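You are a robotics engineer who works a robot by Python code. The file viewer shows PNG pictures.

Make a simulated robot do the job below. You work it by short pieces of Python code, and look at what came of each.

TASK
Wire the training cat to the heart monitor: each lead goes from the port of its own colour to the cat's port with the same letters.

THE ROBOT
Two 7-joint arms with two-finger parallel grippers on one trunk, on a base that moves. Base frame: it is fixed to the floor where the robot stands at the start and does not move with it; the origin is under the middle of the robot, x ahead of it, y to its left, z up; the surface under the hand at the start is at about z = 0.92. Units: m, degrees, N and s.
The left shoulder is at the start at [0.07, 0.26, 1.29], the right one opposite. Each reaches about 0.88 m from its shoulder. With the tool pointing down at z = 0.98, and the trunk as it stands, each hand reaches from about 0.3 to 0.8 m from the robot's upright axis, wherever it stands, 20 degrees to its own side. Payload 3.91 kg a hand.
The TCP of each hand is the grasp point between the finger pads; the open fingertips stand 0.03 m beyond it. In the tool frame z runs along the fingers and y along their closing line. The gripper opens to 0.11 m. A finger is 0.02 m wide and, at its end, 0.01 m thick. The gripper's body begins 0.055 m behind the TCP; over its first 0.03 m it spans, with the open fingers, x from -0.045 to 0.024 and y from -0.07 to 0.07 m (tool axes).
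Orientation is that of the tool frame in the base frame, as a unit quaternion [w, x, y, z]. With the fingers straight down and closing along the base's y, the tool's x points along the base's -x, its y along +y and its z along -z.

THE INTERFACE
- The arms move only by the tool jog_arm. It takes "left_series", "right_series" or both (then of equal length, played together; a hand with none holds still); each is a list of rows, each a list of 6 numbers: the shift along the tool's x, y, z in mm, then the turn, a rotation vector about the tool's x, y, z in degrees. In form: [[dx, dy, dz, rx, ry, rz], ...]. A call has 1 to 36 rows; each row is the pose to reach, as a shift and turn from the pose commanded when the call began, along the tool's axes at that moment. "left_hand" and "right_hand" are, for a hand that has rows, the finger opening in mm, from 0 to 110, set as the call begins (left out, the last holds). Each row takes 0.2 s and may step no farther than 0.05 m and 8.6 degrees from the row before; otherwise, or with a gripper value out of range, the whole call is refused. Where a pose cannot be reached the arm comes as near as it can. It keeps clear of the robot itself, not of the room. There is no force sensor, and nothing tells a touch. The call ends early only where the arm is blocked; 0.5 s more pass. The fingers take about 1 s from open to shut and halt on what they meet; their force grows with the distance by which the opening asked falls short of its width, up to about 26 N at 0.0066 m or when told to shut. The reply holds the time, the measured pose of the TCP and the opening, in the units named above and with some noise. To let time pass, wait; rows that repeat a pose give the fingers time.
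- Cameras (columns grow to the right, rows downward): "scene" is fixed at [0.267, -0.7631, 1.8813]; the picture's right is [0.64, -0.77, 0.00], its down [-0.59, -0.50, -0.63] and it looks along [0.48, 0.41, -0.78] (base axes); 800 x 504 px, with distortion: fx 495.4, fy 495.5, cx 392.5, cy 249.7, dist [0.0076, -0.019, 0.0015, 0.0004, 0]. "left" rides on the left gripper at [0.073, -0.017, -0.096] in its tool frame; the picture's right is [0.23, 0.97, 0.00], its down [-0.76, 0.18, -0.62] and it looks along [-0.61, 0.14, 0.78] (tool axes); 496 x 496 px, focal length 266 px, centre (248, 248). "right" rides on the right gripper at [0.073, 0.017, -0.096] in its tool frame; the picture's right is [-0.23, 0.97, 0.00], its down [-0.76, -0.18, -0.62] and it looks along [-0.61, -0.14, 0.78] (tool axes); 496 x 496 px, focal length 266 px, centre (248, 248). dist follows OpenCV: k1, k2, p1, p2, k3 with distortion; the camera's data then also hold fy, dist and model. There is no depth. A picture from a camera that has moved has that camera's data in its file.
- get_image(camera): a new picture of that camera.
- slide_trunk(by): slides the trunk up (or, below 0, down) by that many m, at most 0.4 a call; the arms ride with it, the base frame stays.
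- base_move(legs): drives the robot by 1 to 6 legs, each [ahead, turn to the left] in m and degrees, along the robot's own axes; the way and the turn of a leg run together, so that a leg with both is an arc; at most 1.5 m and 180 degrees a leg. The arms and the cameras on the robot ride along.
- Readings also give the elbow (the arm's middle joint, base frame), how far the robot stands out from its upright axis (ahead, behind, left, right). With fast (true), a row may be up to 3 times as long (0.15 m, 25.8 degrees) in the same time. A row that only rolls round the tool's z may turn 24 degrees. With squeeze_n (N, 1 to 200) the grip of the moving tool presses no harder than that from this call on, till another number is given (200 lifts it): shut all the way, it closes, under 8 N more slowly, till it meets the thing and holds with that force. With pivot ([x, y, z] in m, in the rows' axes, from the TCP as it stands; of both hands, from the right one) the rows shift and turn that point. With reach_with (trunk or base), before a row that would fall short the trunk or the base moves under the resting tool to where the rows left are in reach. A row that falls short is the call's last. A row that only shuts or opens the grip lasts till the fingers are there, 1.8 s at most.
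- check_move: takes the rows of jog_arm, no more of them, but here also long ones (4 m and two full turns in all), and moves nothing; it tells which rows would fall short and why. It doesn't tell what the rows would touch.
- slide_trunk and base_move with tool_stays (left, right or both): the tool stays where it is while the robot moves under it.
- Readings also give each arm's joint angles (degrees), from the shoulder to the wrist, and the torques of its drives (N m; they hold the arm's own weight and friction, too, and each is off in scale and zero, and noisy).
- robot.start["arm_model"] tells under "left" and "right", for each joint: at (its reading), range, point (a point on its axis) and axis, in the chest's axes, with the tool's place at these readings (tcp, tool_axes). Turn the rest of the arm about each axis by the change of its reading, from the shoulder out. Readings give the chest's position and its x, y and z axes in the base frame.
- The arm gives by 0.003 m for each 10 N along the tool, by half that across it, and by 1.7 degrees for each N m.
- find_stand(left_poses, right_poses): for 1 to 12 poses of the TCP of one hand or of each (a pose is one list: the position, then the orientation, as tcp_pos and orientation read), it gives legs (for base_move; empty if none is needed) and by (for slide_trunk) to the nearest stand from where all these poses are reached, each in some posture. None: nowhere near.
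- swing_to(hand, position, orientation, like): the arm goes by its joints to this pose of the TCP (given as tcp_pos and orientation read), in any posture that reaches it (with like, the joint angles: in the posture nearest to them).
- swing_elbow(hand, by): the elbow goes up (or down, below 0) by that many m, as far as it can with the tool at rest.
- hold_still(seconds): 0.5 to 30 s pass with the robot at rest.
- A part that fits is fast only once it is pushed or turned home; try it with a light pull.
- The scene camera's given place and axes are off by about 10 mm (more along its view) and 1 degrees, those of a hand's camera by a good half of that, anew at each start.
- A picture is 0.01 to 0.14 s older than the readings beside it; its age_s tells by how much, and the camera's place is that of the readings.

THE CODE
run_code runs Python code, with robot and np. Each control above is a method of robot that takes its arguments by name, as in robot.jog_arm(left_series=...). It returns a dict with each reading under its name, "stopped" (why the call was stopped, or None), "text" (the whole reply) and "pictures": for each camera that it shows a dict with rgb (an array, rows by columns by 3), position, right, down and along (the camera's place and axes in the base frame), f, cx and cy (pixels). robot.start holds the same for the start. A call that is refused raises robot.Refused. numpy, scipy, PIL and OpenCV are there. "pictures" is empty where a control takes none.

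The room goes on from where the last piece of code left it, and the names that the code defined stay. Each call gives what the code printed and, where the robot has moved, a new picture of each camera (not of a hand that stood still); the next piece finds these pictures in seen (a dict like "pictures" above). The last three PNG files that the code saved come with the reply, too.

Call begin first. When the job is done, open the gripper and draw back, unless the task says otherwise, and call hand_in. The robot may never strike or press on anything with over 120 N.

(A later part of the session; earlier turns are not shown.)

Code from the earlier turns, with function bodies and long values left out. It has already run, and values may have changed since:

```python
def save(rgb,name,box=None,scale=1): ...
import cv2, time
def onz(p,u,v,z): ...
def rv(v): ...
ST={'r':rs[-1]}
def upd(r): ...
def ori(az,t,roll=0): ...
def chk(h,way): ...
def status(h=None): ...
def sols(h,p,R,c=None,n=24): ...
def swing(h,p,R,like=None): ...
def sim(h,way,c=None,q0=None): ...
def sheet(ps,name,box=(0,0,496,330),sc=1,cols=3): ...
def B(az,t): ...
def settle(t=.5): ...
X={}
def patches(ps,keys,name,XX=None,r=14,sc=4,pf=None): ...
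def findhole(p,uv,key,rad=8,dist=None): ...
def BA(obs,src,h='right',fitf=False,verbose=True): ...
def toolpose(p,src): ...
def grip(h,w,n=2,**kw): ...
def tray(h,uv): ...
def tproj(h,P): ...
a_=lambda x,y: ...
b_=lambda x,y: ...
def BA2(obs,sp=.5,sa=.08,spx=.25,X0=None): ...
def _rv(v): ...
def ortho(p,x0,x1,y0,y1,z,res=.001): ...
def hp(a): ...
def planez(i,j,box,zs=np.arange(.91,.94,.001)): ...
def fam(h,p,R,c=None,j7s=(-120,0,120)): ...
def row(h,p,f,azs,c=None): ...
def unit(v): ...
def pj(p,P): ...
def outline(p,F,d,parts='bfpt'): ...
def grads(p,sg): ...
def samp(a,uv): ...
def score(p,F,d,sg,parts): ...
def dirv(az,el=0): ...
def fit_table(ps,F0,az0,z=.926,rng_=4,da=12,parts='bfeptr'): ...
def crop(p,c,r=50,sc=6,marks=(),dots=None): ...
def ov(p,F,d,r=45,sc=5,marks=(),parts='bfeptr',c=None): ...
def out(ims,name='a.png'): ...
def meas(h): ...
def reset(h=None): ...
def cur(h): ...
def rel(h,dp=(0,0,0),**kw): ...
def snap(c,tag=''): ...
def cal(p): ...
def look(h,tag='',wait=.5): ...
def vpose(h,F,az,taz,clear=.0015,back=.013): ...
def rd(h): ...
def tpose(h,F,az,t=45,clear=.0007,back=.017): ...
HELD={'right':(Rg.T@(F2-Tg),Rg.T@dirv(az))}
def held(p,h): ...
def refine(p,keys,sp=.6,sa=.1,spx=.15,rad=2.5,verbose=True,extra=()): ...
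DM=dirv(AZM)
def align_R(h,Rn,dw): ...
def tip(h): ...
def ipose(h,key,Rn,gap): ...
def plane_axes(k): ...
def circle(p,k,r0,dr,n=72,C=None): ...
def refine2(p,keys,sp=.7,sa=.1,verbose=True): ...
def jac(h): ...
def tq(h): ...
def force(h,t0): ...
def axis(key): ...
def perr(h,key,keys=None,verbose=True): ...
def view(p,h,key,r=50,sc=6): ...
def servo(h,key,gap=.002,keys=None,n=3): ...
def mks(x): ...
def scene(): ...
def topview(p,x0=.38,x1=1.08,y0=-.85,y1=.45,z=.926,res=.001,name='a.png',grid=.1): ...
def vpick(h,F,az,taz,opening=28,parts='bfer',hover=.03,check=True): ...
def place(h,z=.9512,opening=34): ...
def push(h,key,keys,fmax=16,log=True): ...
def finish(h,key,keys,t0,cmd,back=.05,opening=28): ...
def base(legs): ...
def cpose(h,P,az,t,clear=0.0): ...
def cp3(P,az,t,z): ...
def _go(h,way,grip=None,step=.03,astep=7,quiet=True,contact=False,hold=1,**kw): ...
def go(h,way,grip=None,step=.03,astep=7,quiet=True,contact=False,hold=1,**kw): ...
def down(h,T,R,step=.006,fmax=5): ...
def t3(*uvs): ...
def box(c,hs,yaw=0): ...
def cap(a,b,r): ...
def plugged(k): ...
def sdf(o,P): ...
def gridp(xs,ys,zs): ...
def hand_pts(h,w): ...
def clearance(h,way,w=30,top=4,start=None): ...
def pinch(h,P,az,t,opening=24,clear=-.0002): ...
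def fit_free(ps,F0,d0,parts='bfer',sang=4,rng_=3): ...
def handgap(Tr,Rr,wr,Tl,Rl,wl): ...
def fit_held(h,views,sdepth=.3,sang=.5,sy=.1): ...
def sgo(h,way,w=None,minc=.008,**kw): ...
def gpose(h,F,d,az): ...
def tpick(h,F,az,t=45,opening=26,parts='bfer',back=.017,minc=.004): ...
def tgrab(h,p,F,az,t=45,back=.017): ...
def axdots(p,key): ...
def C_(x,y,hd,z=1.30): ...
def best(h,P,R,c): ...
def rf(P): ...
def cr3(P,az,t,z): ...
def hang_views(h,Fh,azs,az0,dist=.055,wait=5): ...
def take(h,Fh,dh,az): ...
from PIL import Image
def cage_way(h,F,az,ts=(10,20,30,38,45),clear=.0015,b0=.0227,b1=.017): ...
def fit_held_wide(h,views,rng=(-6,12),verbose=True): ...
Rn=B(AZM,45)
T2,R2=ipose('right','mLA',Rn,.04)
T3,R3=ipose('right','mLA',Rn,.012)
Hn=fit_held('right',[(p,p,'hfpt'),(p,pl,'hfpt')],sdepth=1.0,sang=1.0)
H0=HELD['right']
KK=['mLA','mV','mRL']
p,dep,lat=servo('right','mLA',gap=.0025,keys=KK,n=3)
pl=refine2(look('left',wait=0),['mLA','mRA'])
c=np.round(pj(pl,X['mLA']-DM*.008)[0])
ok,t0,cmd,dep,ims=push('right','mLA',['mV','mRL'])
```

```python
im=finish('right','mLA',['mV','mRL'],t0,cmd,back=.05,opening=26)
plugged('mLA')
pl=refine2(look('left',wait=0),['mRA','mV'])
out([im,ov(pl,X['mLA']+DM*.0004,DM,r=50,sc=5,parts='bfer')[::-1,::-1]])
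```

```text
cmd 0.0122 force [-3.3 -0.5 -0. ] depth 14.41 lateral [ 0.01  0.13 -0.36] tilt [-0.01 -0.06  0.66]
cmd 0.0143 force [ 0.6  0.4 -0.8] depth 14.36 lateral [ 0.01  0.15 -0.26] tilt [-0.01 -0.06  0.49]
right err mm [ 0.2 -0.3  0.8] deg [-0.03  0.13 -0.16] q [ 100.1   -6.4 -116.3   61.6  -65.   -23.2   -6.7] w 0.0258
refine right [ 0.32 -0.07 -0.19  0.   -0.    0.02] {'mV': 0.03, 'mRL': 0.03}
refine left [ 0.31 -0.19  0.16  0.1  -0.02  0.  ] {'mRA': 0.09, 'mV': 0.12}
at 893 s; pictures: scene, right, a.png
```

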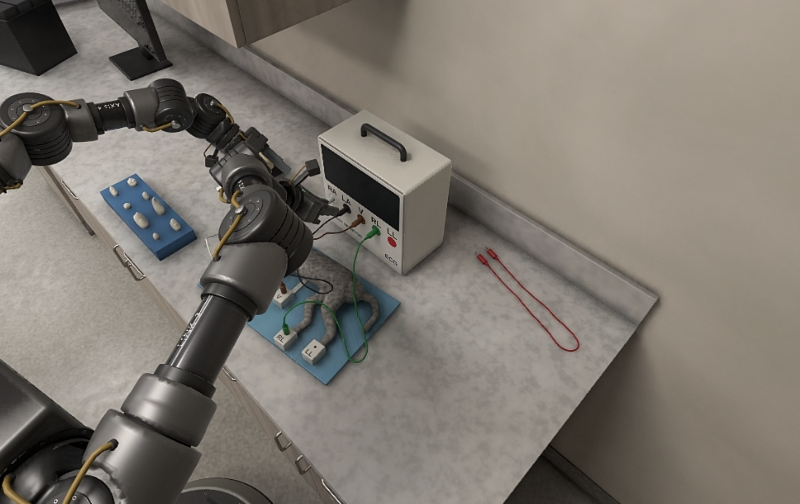

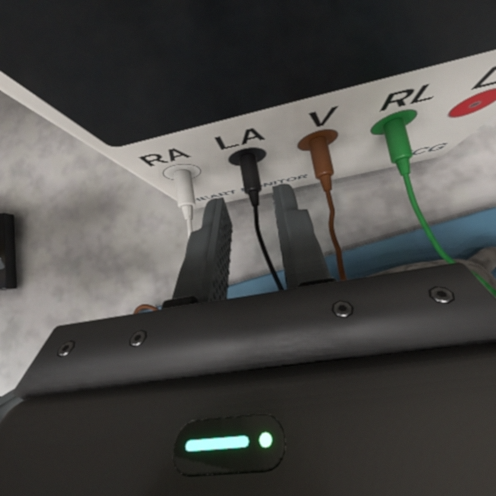

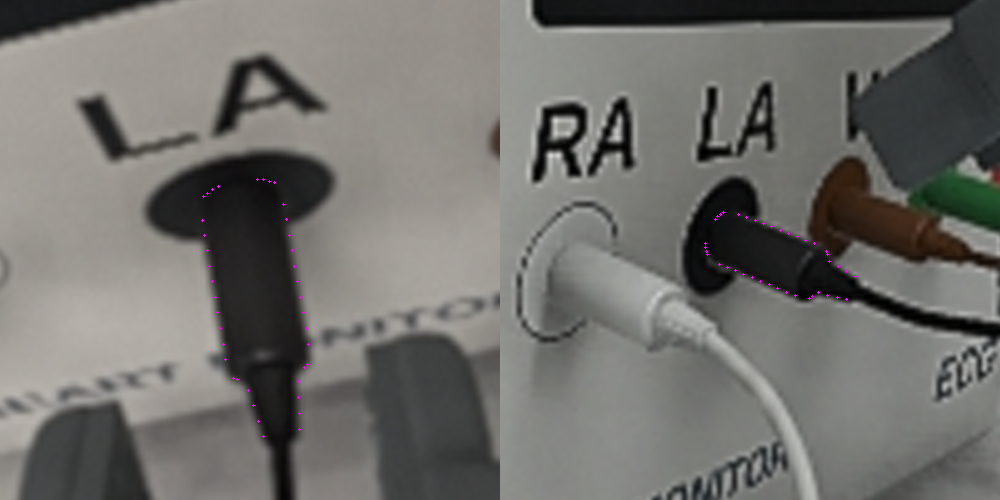

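```python
sgo('left',[([.72,.07,1.16],ori(-60,45)),([.56,.14,1.22],ori(-30,35))],grip=40)
T,R=cur('right')
sgo('right',[(T+[-.015,0,.05],R),([.70,-.28,1.18],B(-5,42)),([.68,-.50,1.18],B(0,45))],grip=60)
p=look('right');s=scene()
save(s['rgb'],'s.png',(180,150,680,480),2.6)
status();print(ST['r']['robot x, y, heading'],ST['r']['stands out'])
```

```text
clear mm: finger-monitor 79, finger-body 92, finger-head 93, finger-ear 93 | q [ 119.   52. -103.  116.  -59.    5.  119.]
clear mm: finger-pmV 37, finger-pmRA 37, finger-monitor 42, finger-pmLA 45 | q [ 125.   57. -121.  123.  -65.  -27.  -21.]
left [0.5586 0.139  1.2196] z [ 0.502 -0.286 -0.816] x [-0.707  0.408 -0.578] w 0.0402 q [120.7, 52.0, -105.3, 116.4, -57.9, 4.7, 119.7] el [0.2549, 0.3767, 1.4242]
right [ 0.6797 -0.5004  1.1796] z [ 0.706 -0.001 -0.708] x [ 0.708 -0.002  0.706] w 0.0597 q [123.9, 57.4, -119.0, 122.4, -66.0, -27.7, -20.5] el [0.4082, -0.7144, 1.4163]
[0.0529, -0.2041, 9.5] [0.603, 0.284, 0.613, 0.641]
at 901 s; pictures: scene, right, left, s.png
```

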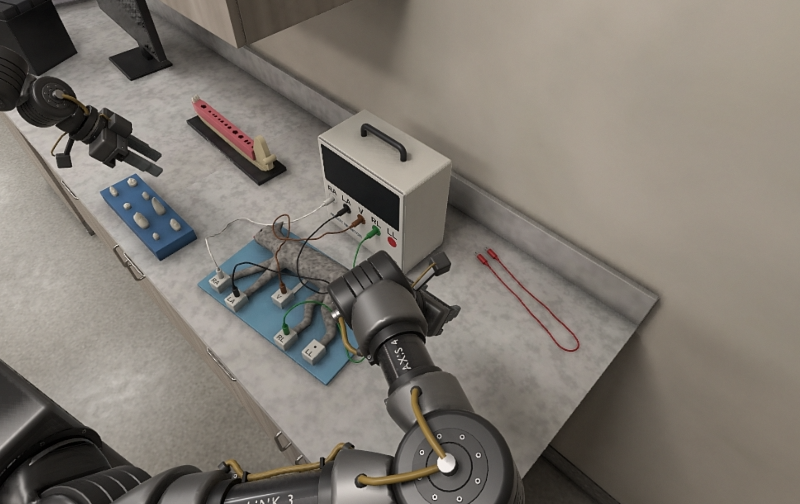

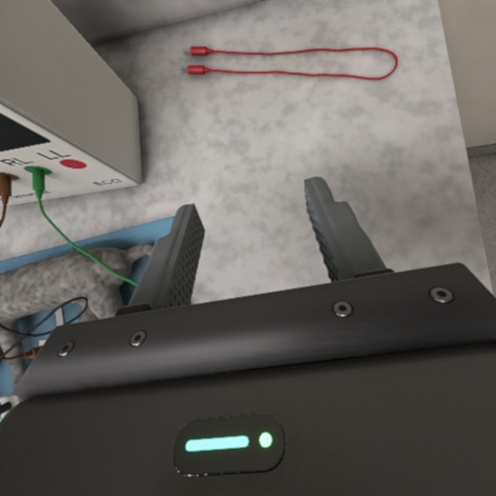

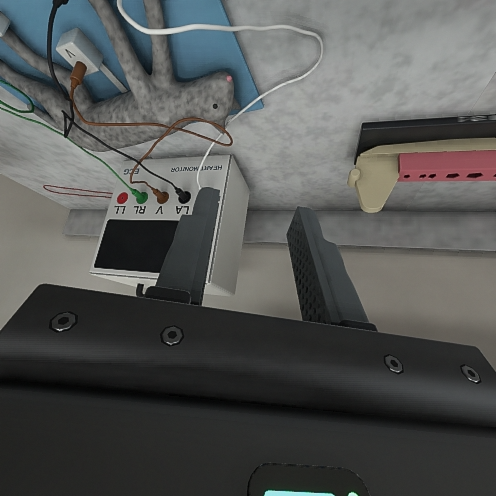

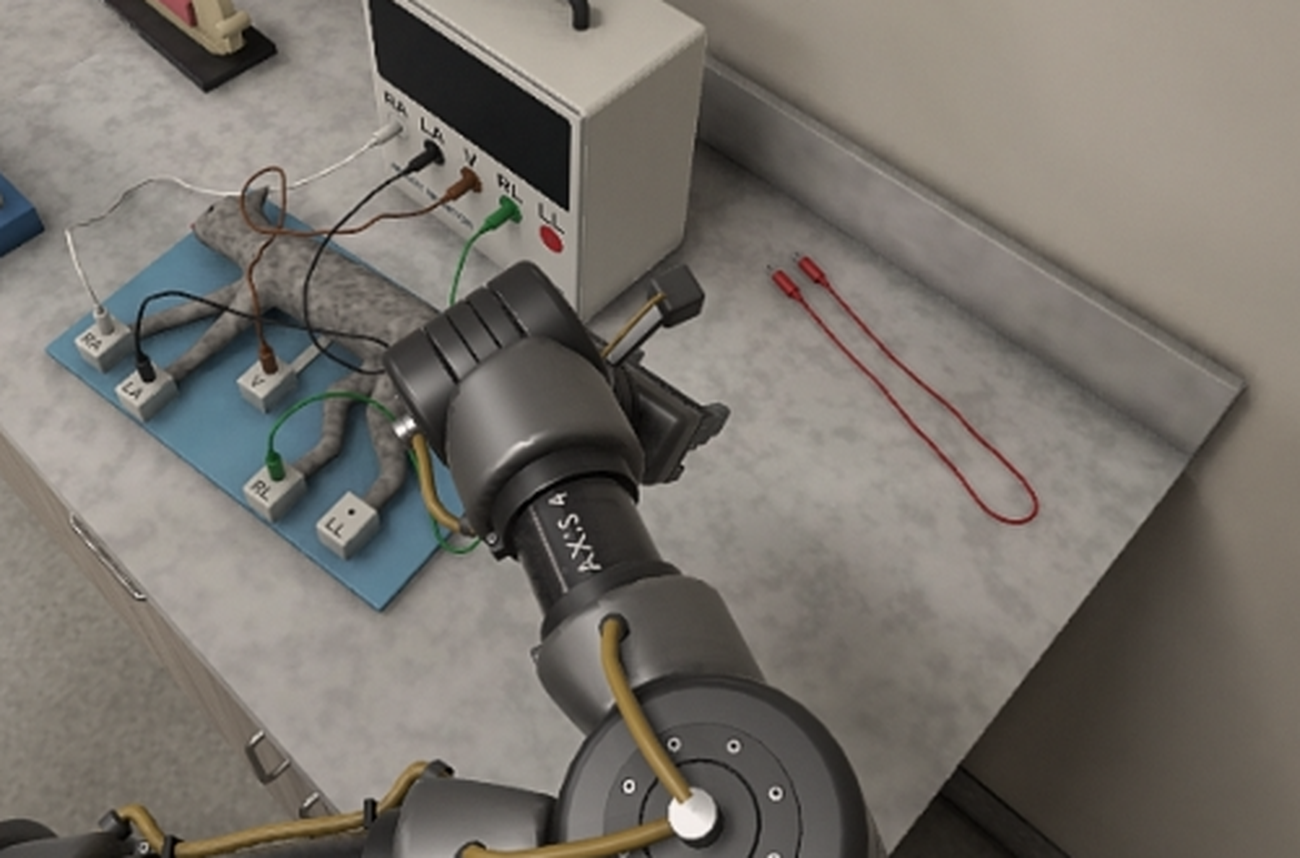

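```python
topview(p,.75,1.12,-.82,-.32,z=.922,res=.0005,grid=.05)
for uv in [(397,62),(395,55),(392,71),(380,78),(380,49),(189,70),(191,51)]: print(uv,onz(p,*uv,.9215).round(4))
r=upd(robot.base_move(legs=[[0,10.5]],tool_stays='both'));print(r['stopped'],r['robot x, y, heading']);settle();reset();status()
```

```text
(397, 62) [ 0.9295 -0.7165  0.9215]
(395, 55) [ 0.9407 -0.7163  0.9215]
(392, 71) [ 0.9181 -0.7073  0.9215]
(380, 78) [ 0.9123 -0.6896  0.9215]
(380, 49) [ 0.9559 -0.6989  0.9215]
(189, 70) [ 1.0091 -0.4133  0.9215]
(191, 51) [ 1.041  -0.4215  0.9215]
None [0.055, -0.1977, 19.9]
left [0.5599 0.1386 1.2192] z [ 0.497 -0.289 -0.818] x [-0.709  0.409 -0.575] w 0.0402 q [116.8, 36.6, -104.3, 105.3, -52.7, 8.1, 115.6] el [0.2344, 0.3536, 1.4366]
right [ 0.6804 -0.5003  1.1804] z [ 0.704  0.    -0.71 ] x [0.71  0.    0.704] w 0.0597 q [133.6, 74.6, -121.6, 130.8, -77.7, -27.7, -18.6] el [0.4268, -0.7225, 1.3747]
at 904 s; pictures: scene, a.png
```

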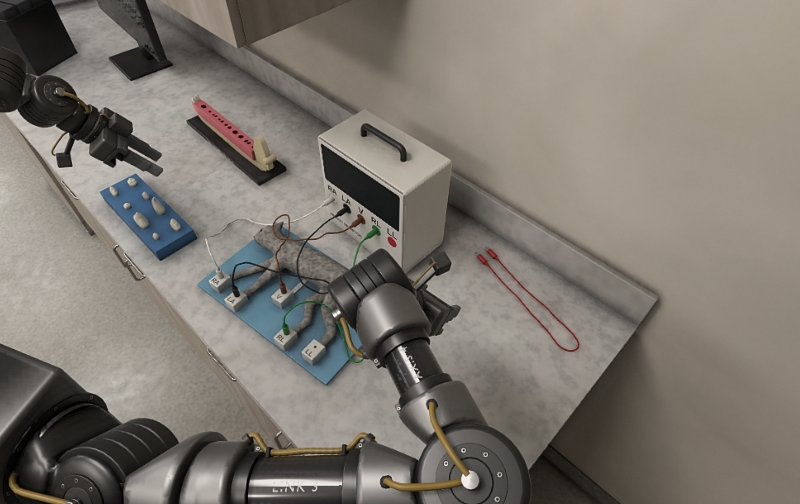

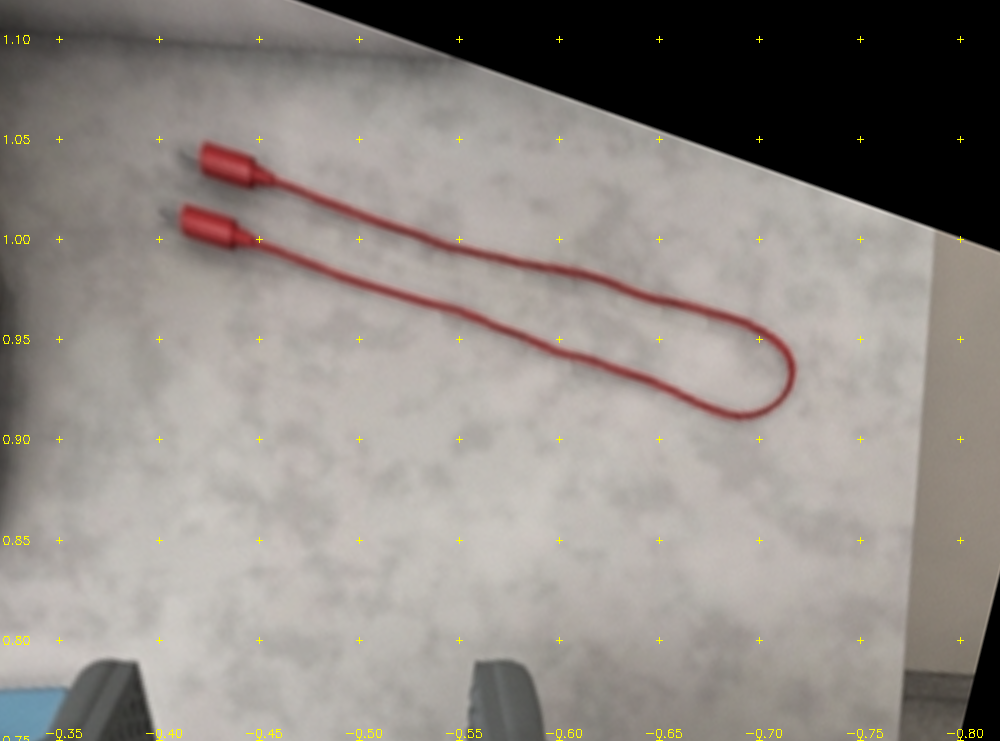

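```python
P=[.934,-.7168]
T,R=cr3(P,-8,50,0)
wy0=[([.78,-.62,1.10],B(-8,48)),(T+[0,0,.06],R),(T,R)]
wd=[cr3([.90,-.70],-12,48,.03),cr3([.80,-.66],-25,38,.03),cr3([.68,-.61],-50,25,.03),cr3([.58,-.58],-70,15,.025),cr3([.51,-.57],-80,10,.02)]
print(sim('right',wy0));print(sim('right',wy0+wd));clearance('right',wy0+wd,24);print(chk('right',wy0+wd))
```

```text
(array([  68.,   59., -100.,   39.,  -14.,    0.,  -72.]), 10, np.float64(0.0))
(array([ 106.,   79., -125.,  130.,  -81.,  -16.,   60.]), 3, np.float64(0.0))
clear mm: body-counter 27, wrist-counter 55, finger-wall 68, cam-wall 104 | q [ 106.   79. -126.  130.  -81.  -16.   60.]
every row is in reach
at 904 s; pictures: scene
```

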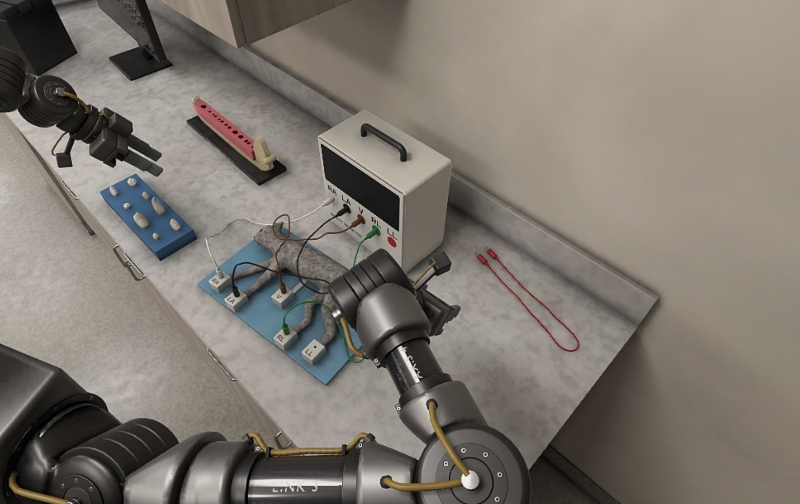

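```python
sgo('right',wy0[:2]+[(T+[0,0,.02],R)],grip=22,step=.025)
p=look('right')
topview(p,.88,1.0,-.77,-.65,z=.9215,res=.0002,grid=.02,name='b.png')
out([crop(p,np.array([250,190]),80,4,marks=[(pj(p,[P[0],P[1],.9215])[0],(255,255,0))])]);status('right')
```

```text
clear mm: body-counter 47, finger-wall 67, wrist-counter 75, cam-wall 104 | q [ 71.  61. -98.  43. -17.  -2. -73.]
right [ 0.9166 -0.7122  0.9643] z [ 0.757 -0.104 -0.646] x [ 0.64  -0.086  0.764] w 0.0215 q [81.3, 60.7, -122.3, 45.5, -10.8, 0.1, -59.1] el [0.5084, -0.6514, 1.2447]
at 909 s; pictures: scene, right, b.png, a.png
```

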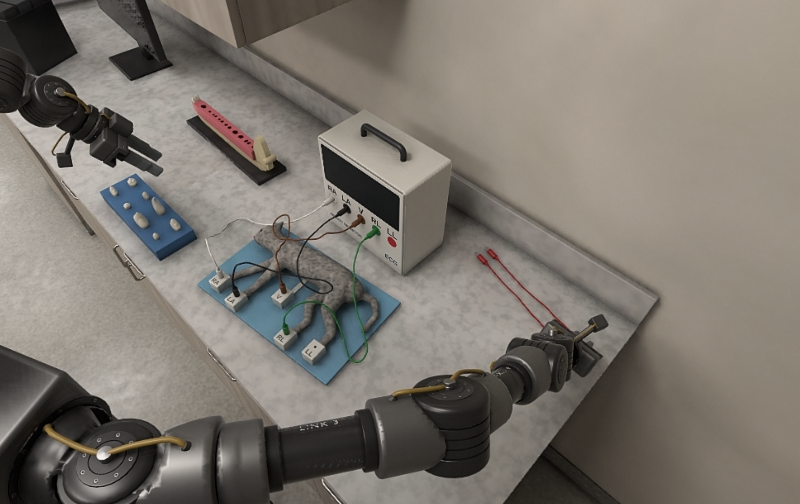

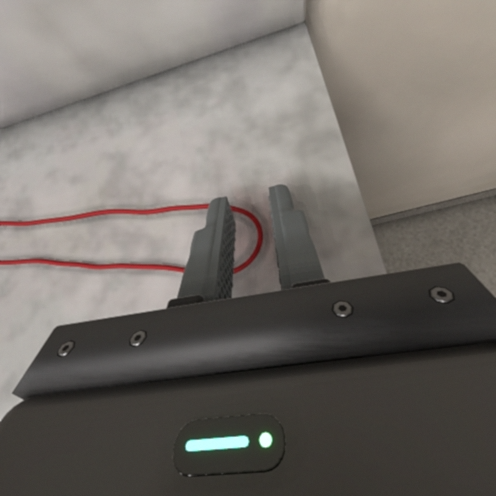

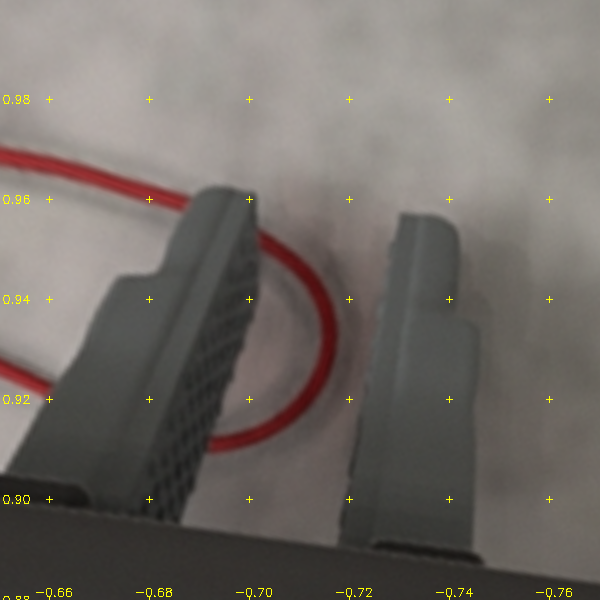

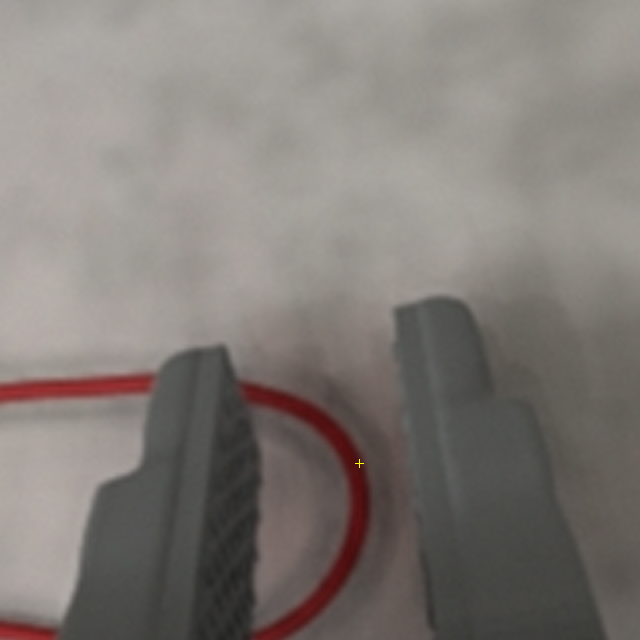

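```python
P=[.932,-.7155];T,R=cr3(P,-8,50,0.0)
print(down('right',T,R,step=.004,fmax=6));w=grip('right',0,6);print('w',w)
go('right',[(T+[0,0,.015],R),wd[0]],step=.01)
p=look('right');out([crop(p,np.array([250,200]),100,3)])
```

```text
True
w 0.002
at 916 s; pictures: scene, right, a.png
```

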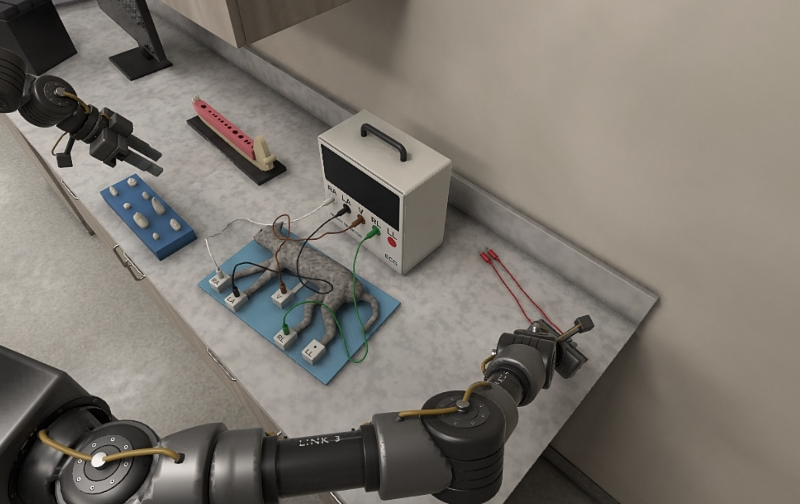

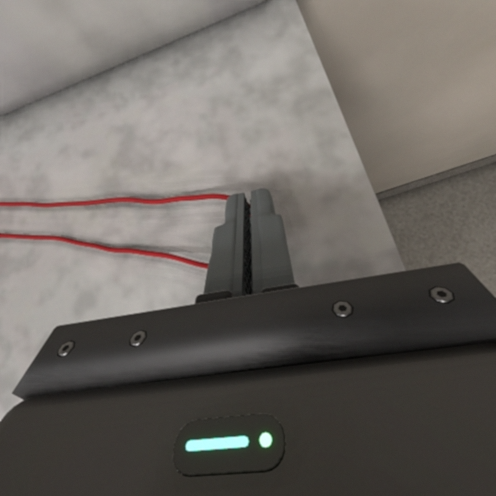

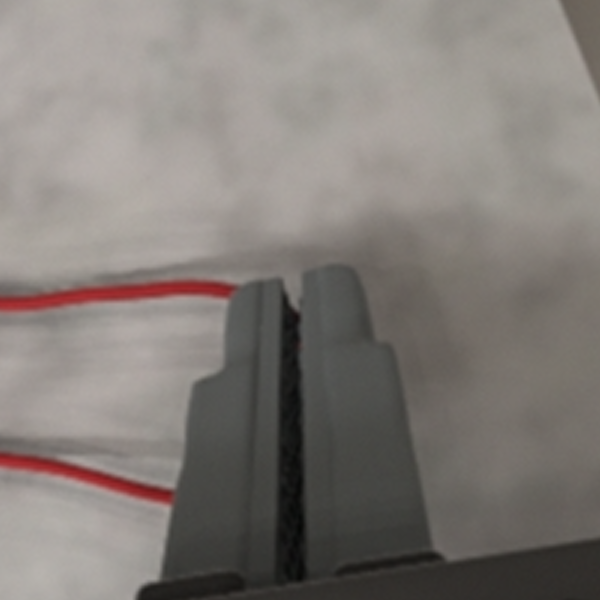

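```python
ims=[]
for wpt in wd[1:4]:
    sgo('right',[wpt],step=.012,astep=3);s=scene();ims.append(crop(s,np.array([470,340]),120,2.2))
out(ims);print(ST['r']['right_gripper_width'])
```

```text
clear mm: body-counter 62, wrist-counter 92, finger-wall 114, cam-wall 142 | q [  86.   74. -104.   86.  -49.  -31.  -40.]
clear mm: body-counter 77, wrist-counter 110, body-mat 169, body-tail 175 | q [  98.   70. -115.  103.  -78.  -26.   13.]
clear mm: body-counter 93, wrist-counter 126, body-mat 162, cam-counter 163 | q [ 106.   73. -126.  119.  -80.  -16.   46.]
0.0021
at 924 s; pictures: scene, right, a.png
```

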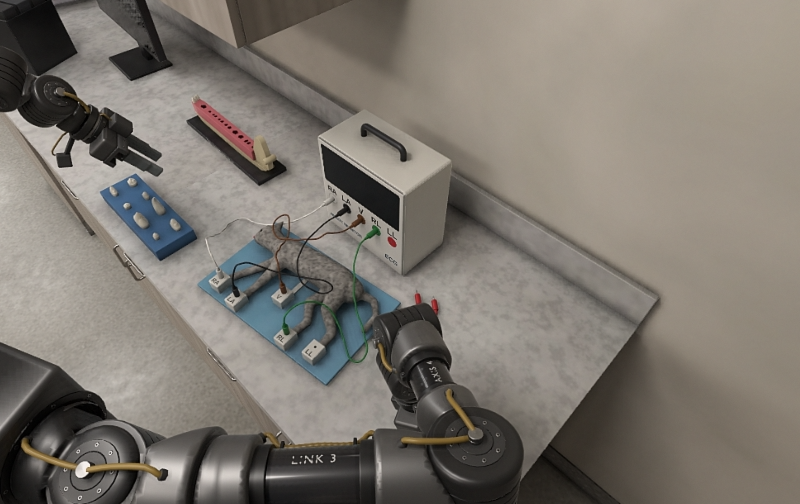

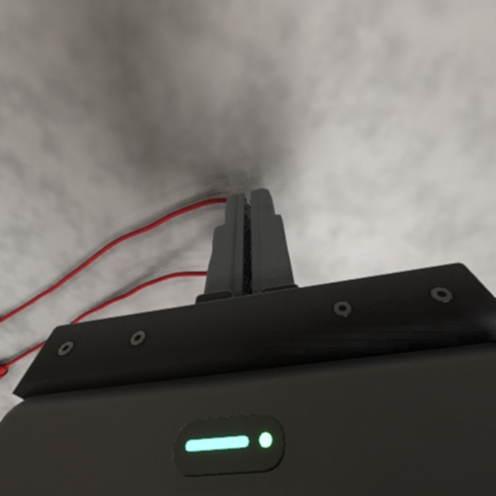

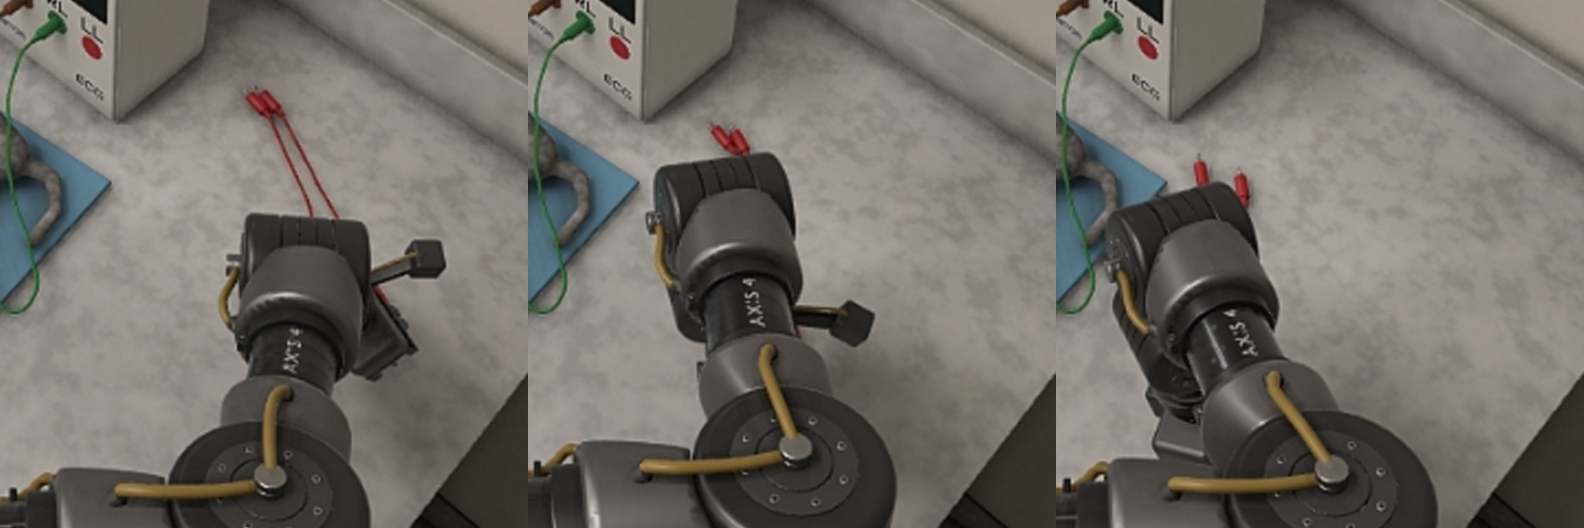

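```python
print(onz(s,417,296,.926),onz(s,434,302,.926))
wy=[cr3([.55,-.62],-62,10,.02),cr3([.535,-.64],-58,8,.006)]
print(chk('right',wy))
sgo('right',wy,step=.01,astep=3)
settle(1);grip('right',20,4)
T,R=cur('right')
sgo('right',[(T+[0,0,.05],R),([.62,-.60,1.08],B(-10,20)),([.70,-.54,1.08],B(35,40))],step=.025)
p=look('right');s=scene()
topview(p,.6,.9,-.65,-.3,z=.926,res=.0004,grid=.05)
```

```text
[ 0.8137 -0.3743  0.926 ] [ 0.8258 -0.4141  0.926 ]
every row is in reach
clear mm: body-counter 85, wrist-counter 113, cam-counter 135, body-mat 168 | q [  96.   90. -115.  117.  -74.  -16.   14.]
clear mm: body-counter 95, wrist-counter 123, cam-counter 145, finger-mat 196 | q [ -9.  98.  -5. 111. -34.  -3. -83.]
at 935 s; pictures: scene, right, a.png
```

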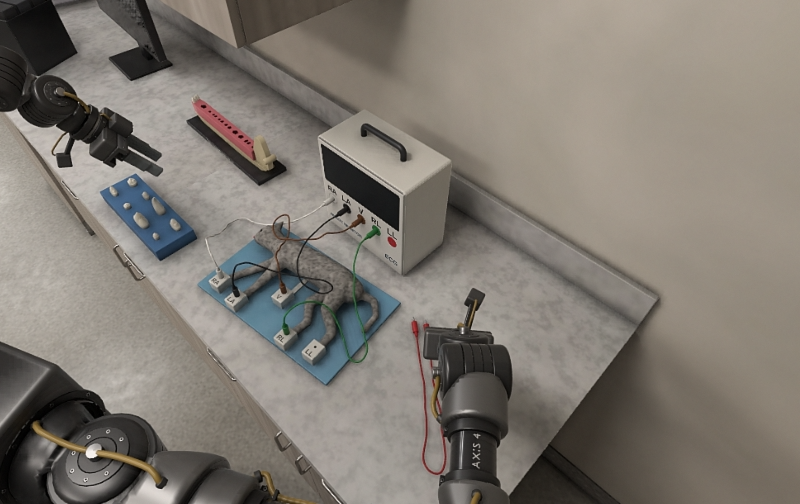

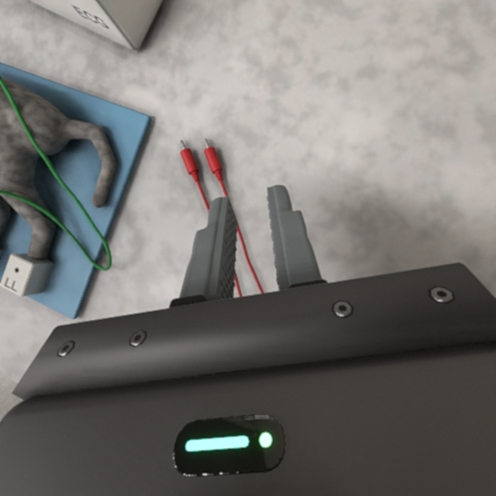

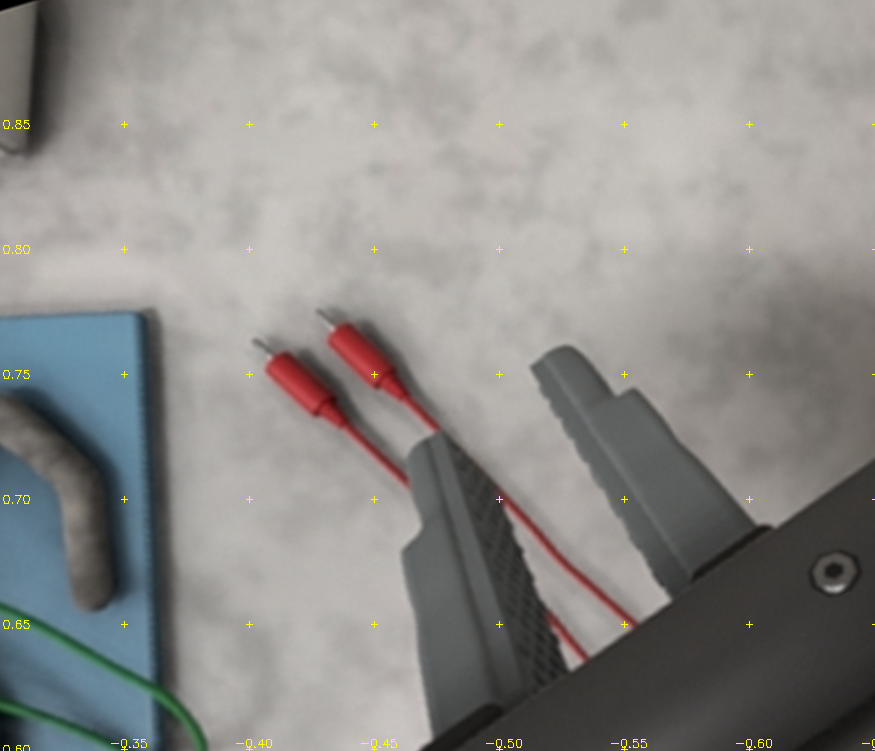

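```python
Fa,aza,sc_=fit_table([p],[.755,-.411],49,rng_=4,da=12,parts='bfer');print(Fa,aza,sc_)
Fb,azb,sc_=fit_table([p],[.766,-.436],44,rng_=4,da=12,parts='bfer');print(Fb,azb,sc_)
row('right',X['cLL']+[0,0,.02],lambda az:ori(az,45),[45,60,75,90,105])
status('right')
p,Fa,aza=tpick('right',Fa,aza,opening=17)
Fb,azb,sc_=fit_table([p],Fb,azb,rng_=2.7,da=6,parts='fer');print(Fb,azb,sc_)
out([ov(p,Fa,dirv(aza),r=55,sc=5),ov(p,Fb,dirv(azb),r=55,sc=5)]);status('right')
```

```text
[ 0.7547 -0.4111  0.926 ] 47.830403991224955 5.5374683107283005
[ 0.7662 -0.4357  0.926 ] 46.73790562841777 5.259661423008356
   az 45 (array([ 64.,  70., -96., 139., -22., -49.,  96.]), 5, array([ 0.27, -0.81,  1.23]))
   az 60 (array([ 65.,  73., -95., 134., -22., -30.,  83.]), 10, array([ 0.25, -0.82,  1.25]))
   az 75 (array([ 66.,  74., -92., 128., -27., -12.,  72.]), 16, array([ 0.25, -0.82,  1.25]))
   az 90 (array([ 70.,  72., -93., 121., -33.,   4.,  62.]), 23, array([ 0.26, -0.81,  1.26]))
   az 105 (array([ 75.,  68., -96., 113., -40.,  18.,  50.]), 31, array([ 0.29, -0.8 ,  1.26]))
right [ 0.701  -0.5401  1.0802] z [ 0.527  0.369 -0.766] x [0.628 0.439 0.643] w 0.0198 q [84.7, 90.1, -89.7, 110.0, -45.3, -4.4, -87.3] el [0.3656, -0.7685, 1.3069]
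clear mm: body-counter 36, finger-mat 37, wrist-counter 66, finger-tail 74 | q [  69.   72.  -99.   98.  -17.   -4. -100.]
clear mm: finger-mat 47, body-counter 58, finger-tail 77, body-mat 88 | q [  67.   74.  -92.  100.  -22.   -4. -100.]
fit [ 0.7542 -0.412   0.926 ] 47.5 6.05 moved [-0.5 -0.9  0. ]
[ 0.7683 -0.4389  0.926 ] 39.27782618897085 3.3739134126919716
right [ 0.7342 -0.4354  0.9682] z [ 0.474  0.525 -0.707] x [0.476 0.522 0.708] w 0.017 q [69.2, 73.8, -95.3, 99.3, -20.7, -3.8, -99.6] el [0.445, -0.7156, 1.2569]
at 937 s; pictures: scene, right, a.png
```

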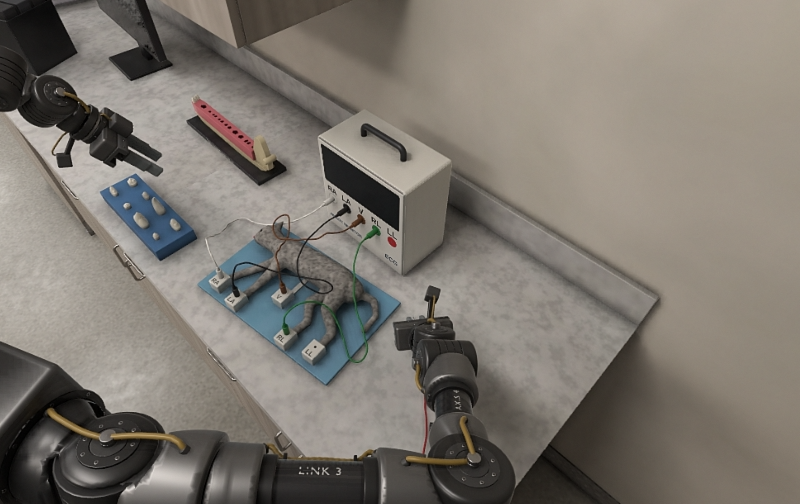

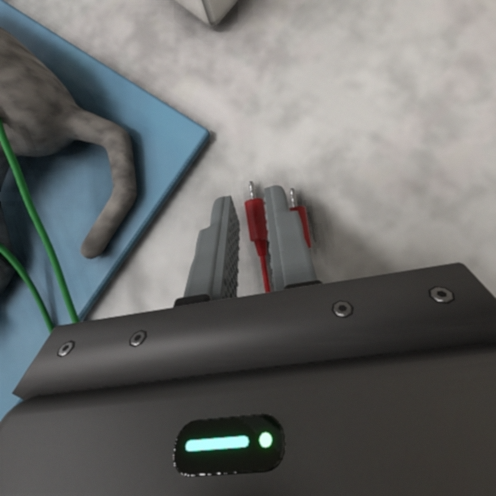

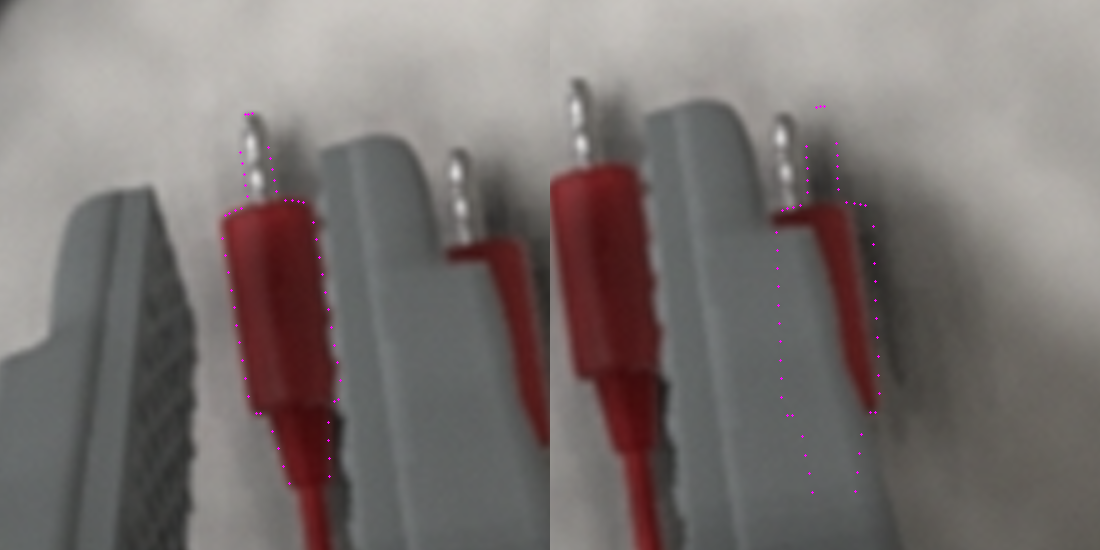

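```python
w,ims=tgrab('right',p,Fa+dirv(aza+90)*.0011,aza)
out(ims)
```

```text
width 0.0113 held (array([0.0069, 0.0001, 0.0378]), array([ 0.7059, -0.0017,  0.7083]))
held fit [ 0.61 -0.23 -0.01 -0.  ]
at 943 s; pictures: scene, right, a.png
```

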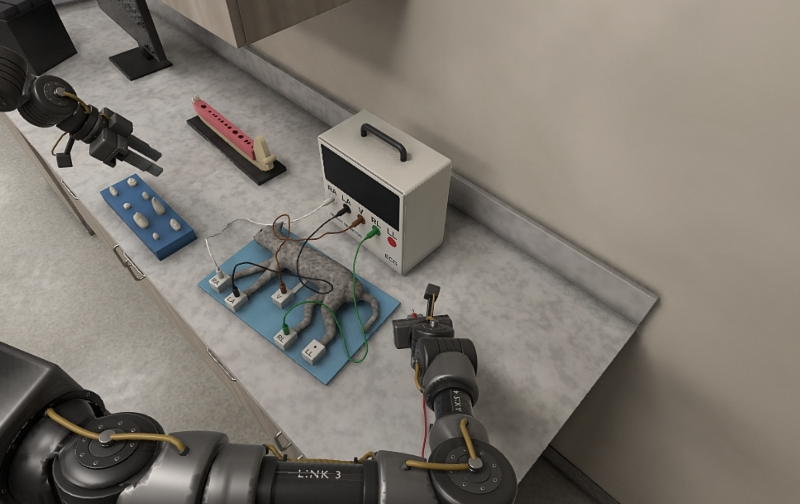

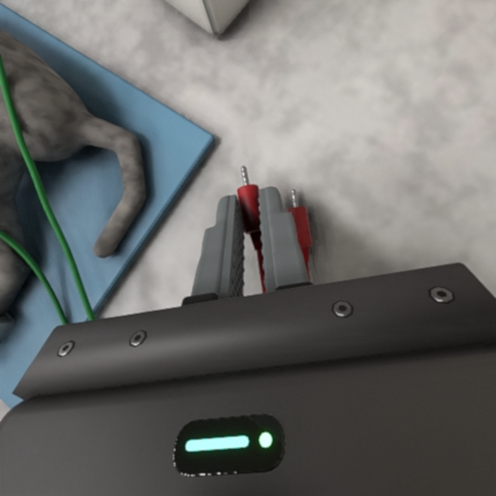

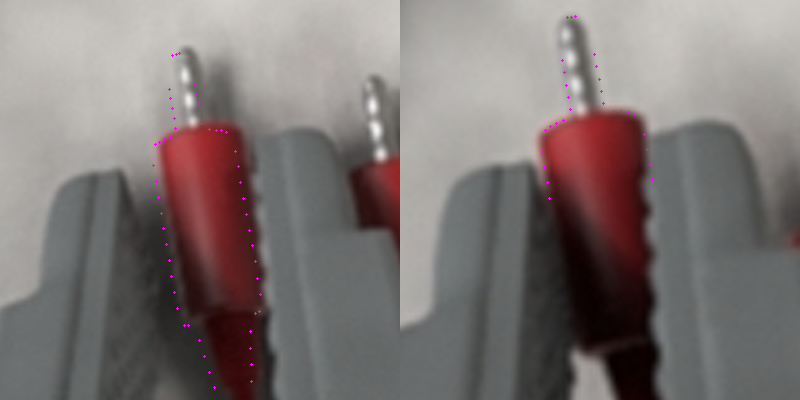

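```python
azr=72;Rn=ori(azr,45)
Th,Rh=ipose('right','cLL',Rn,-.014)
T2,R2=ipose('right','cLL',Rn,.05)
T0,R0=cur('right')
wy=[(T0+[-.02,-.005,.05],R0),([.69,-.43,1.08],B(52,45)),([.67,-.42,1.10],B(56,45)@rv([0,0,60])),([.64,-.40,1.10],B(60,45)@rv([0,0,120])),([.61,-.38,1.10],ori(65,45)),(T2+[0,0,.03],R2),(T2,R2)]
print(sim('right',wy+[(Th,Rh)]));clearance('right',wy+[(Th,Rh)],26);print(chk('right',wy[:4]))
for P,az,t in (([.46,-.22,1.04],-35,45),([.46,-.19,1.05],-45,45),([.47,-.16,1.06],-55,45)):
    wl=[([.52,-.03,1.18],ori(-35,38)),(np.array(P)+[0,0,.06],ori(az,t)),(P,ori(az,t))]
    print(P,az,sim('left',wl),handgap(Th,Rh,26,np.array(P),ori(az,t),70),handgap(T2,R2,26,np.array(P),ori(az,t),70));clearance('left',wl,70);print(chk('left',wl))
```

```text
(array([ 60.,  75., -87., 129., -27., -14.,  73.]), 7, np.float64(0.0))
clear mm: finger-hlegs 4, finger-cLL 4, finger-mat 38, finger-cRL 43 | q [ 60.  75. -87. 129. -27. -14.  73.]
every row is in reach
[0.46, -0.22, 1.04] -35 (array([  90.,  -10., -104.,  118.,  -59.,  -49.,  152.]), 9, np.float64(0.0)) [(58, 'body', 'finger'), (82, 'finger', 'finger'), (91, 'body', 'body')] [(81, 'body', 'body'), (83, 'finger', 'finger'), (95, 'body', 'finger')]
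clear mm: finger-pcRL 51, finger-cRL 61, finger-hlegs 84, finger-mat 90 | q [  90.  -10. -104.  118.  -58.  -48.  152.]
every row is in reach
[0.46, -0.19, 1.05] -45 (array([  90.,    1., -104.,  121.,  -45.,  -41.,  130.]), 19, np.float64(0.0)) [(82, 'body', 'finger'), (111, 'finger', 'finger'), (125, 'body', 'body')] [(104, 'finger', 'finger'), (110, 'body', 'body'), (116, 'body', 'finger')]
clear mm: finger-pcRL 68, finger-cRL 79, finger-pcLA 89, finger-hlegs 91 | q [  90.    1. -104.  121.  -45.  -41.  130.]
every row is in reach
[0.47, -0.16, 1.06] -55 (array([  89.,   10., -102.,  120.,  -38.,  -29.,  111.]), 21, np.float64(0.0)) [(108, 'body', 'finger'), (136, 'finger', 'finger'), (155, 'body', 'body')] [(122, 'finger', 'finger'), (133, 'body', 'finger'), (139, 'body', 'body')]
clear mm: finger-pcLA 69, finger-pcRL 84, body-pcLA 88, finger-cLA 88 | q [  90.   10. -102.  120.  -38.  -29.  111.]
every row is in reach
at 943 s; pictures: scene
```

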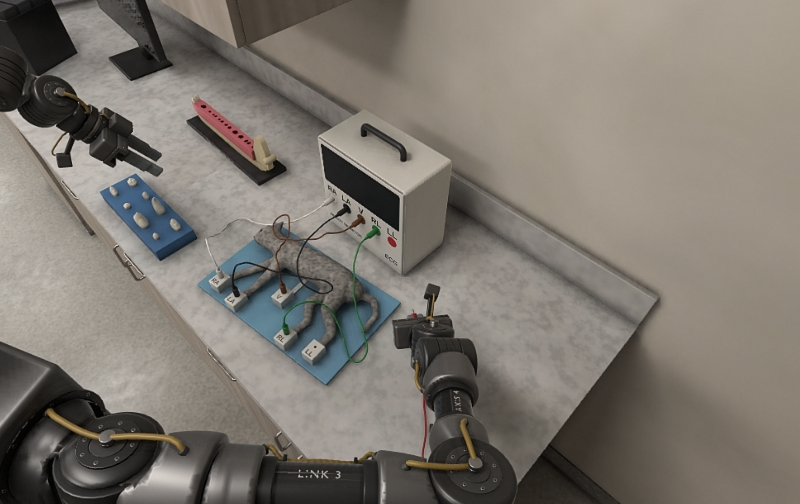

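```python
P=np.array([.46,-.205,1.045]);az=-38
sgo('left',[([.52,-.03,1.18],ori(-35,38)),(P+[0,0,.06],ori(az,45)),(P,ori(az,45))],grip=80)
ims=[]
for k in (wy[:2],wy[2:3],wy[3:4],wy[4:5]):
    sgo('right',k,step=.012,astep=6);pl=look('left',wait=.3);ims.append(cv2.resize(pl['rgb'][:330][::-1,::-1],None,fx=1.6,fy=1.6,interpolation=cv2.INTER_CUBIC))
Image.fromarray(np.vstack([np.hstack(ims[:2]),np.hstack(ims[2:])])).save('a.png')
```

```text
clear mm: finger-pcRL 60, finger-cRL 71, finger-hlegs 86, finger-pcLA 93 | q [  91.   -6. -105.  120.  -53.  -47.  145.]
clear mm: finger-mat 60, body-counter 76, finger-tail 82, body-mat 100 | q [ 80.  82. -86. 115. -40.  -3. -93.]
Traceback (most recent call last):
  File "code146", line 5, in <module>
    sgo('right',k,step=.012,astep=6);pl=look('left',wait=.3);ims.append(cv2.resize(pl['rgb'][:330][::-1,::-1],None,fx=1.6,fy=1.6,interpolation=cv2.INTER_CUBIC))
                                        ~~~~^^^^^^^^^^^^^^^^
  File "code21", line 45, in look
    if wait:settle(wait)
            ~~~~~~^^^^^^
  File "code8", line 3, in settle
    def settle(t=.5): return upd(robot.hold_still(seconds=t))
                                 ~~~~~~~~~~~~~~~~^^^^^^^^^^^
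Refused: 0.3 is not a number from 0.5 to 30
at 950 s; pictures: scene, right, left
```

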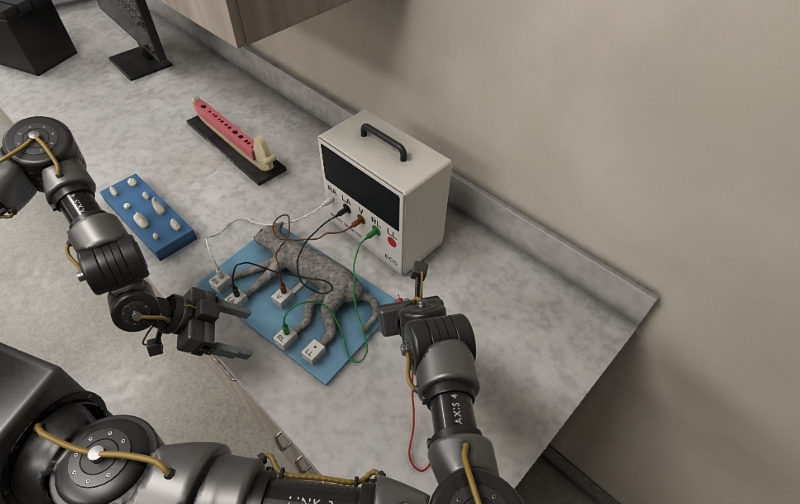

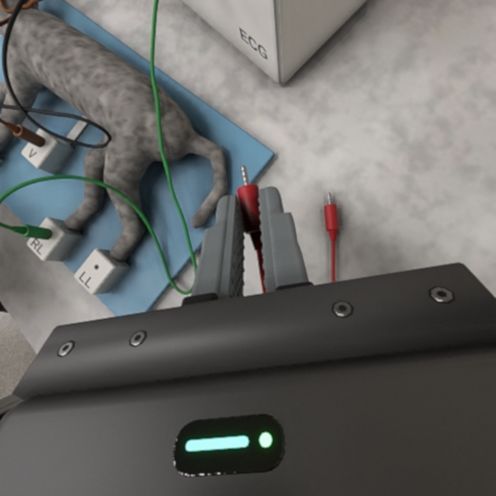

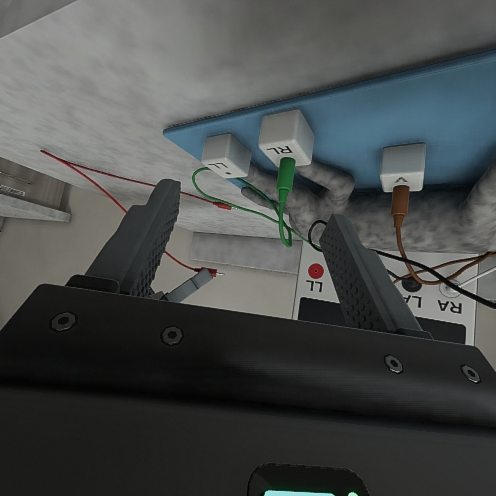

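```python
ims=[]
for k in (wy[2:3],wy[3:4],wy[4:5],wy[5:7]):
    sgo('right',k,step=.012,astep=6);pl=look('left');ims.append(cv2.resize(np.ascontiguousarray(pl['rgb'][:330][::-1,::-1]),None,fx=1.6,fy=1.6,interpolation=cv2.INTER_CUBIC))
Image.fromarray(np.vstack([np.hstack(ims[:2]),np.hstack(ims[2:])])).save('a.png')
```

```text
clear mm: finger-tail 123, finger-hlegs 134, finger-mat 136, finger-body 153 | q [ 85.  84. -87. 118. -43.  -0. -32.]
clear mm: finger-hlegs 128, finger-tail 129, finger-cLL 141, finger-mat 144 | q [ 83.  84. -85. 124. -43.  -1.  28.]
clear mm: finger-hlegs 118, finger-cLL 123, finger-tail 128, finger-mat 143 | q [ 81.  84. -83. 128. -44.  -1.  88.]
clear mm: finger-hlegs 59, finger-pcRL 65, finger-cLL 68, finger-cRL 87 | q [ 73.  78. -86. 135. -38. -11.  85.]
at 964 s; pictures: scene, right, a.png
```

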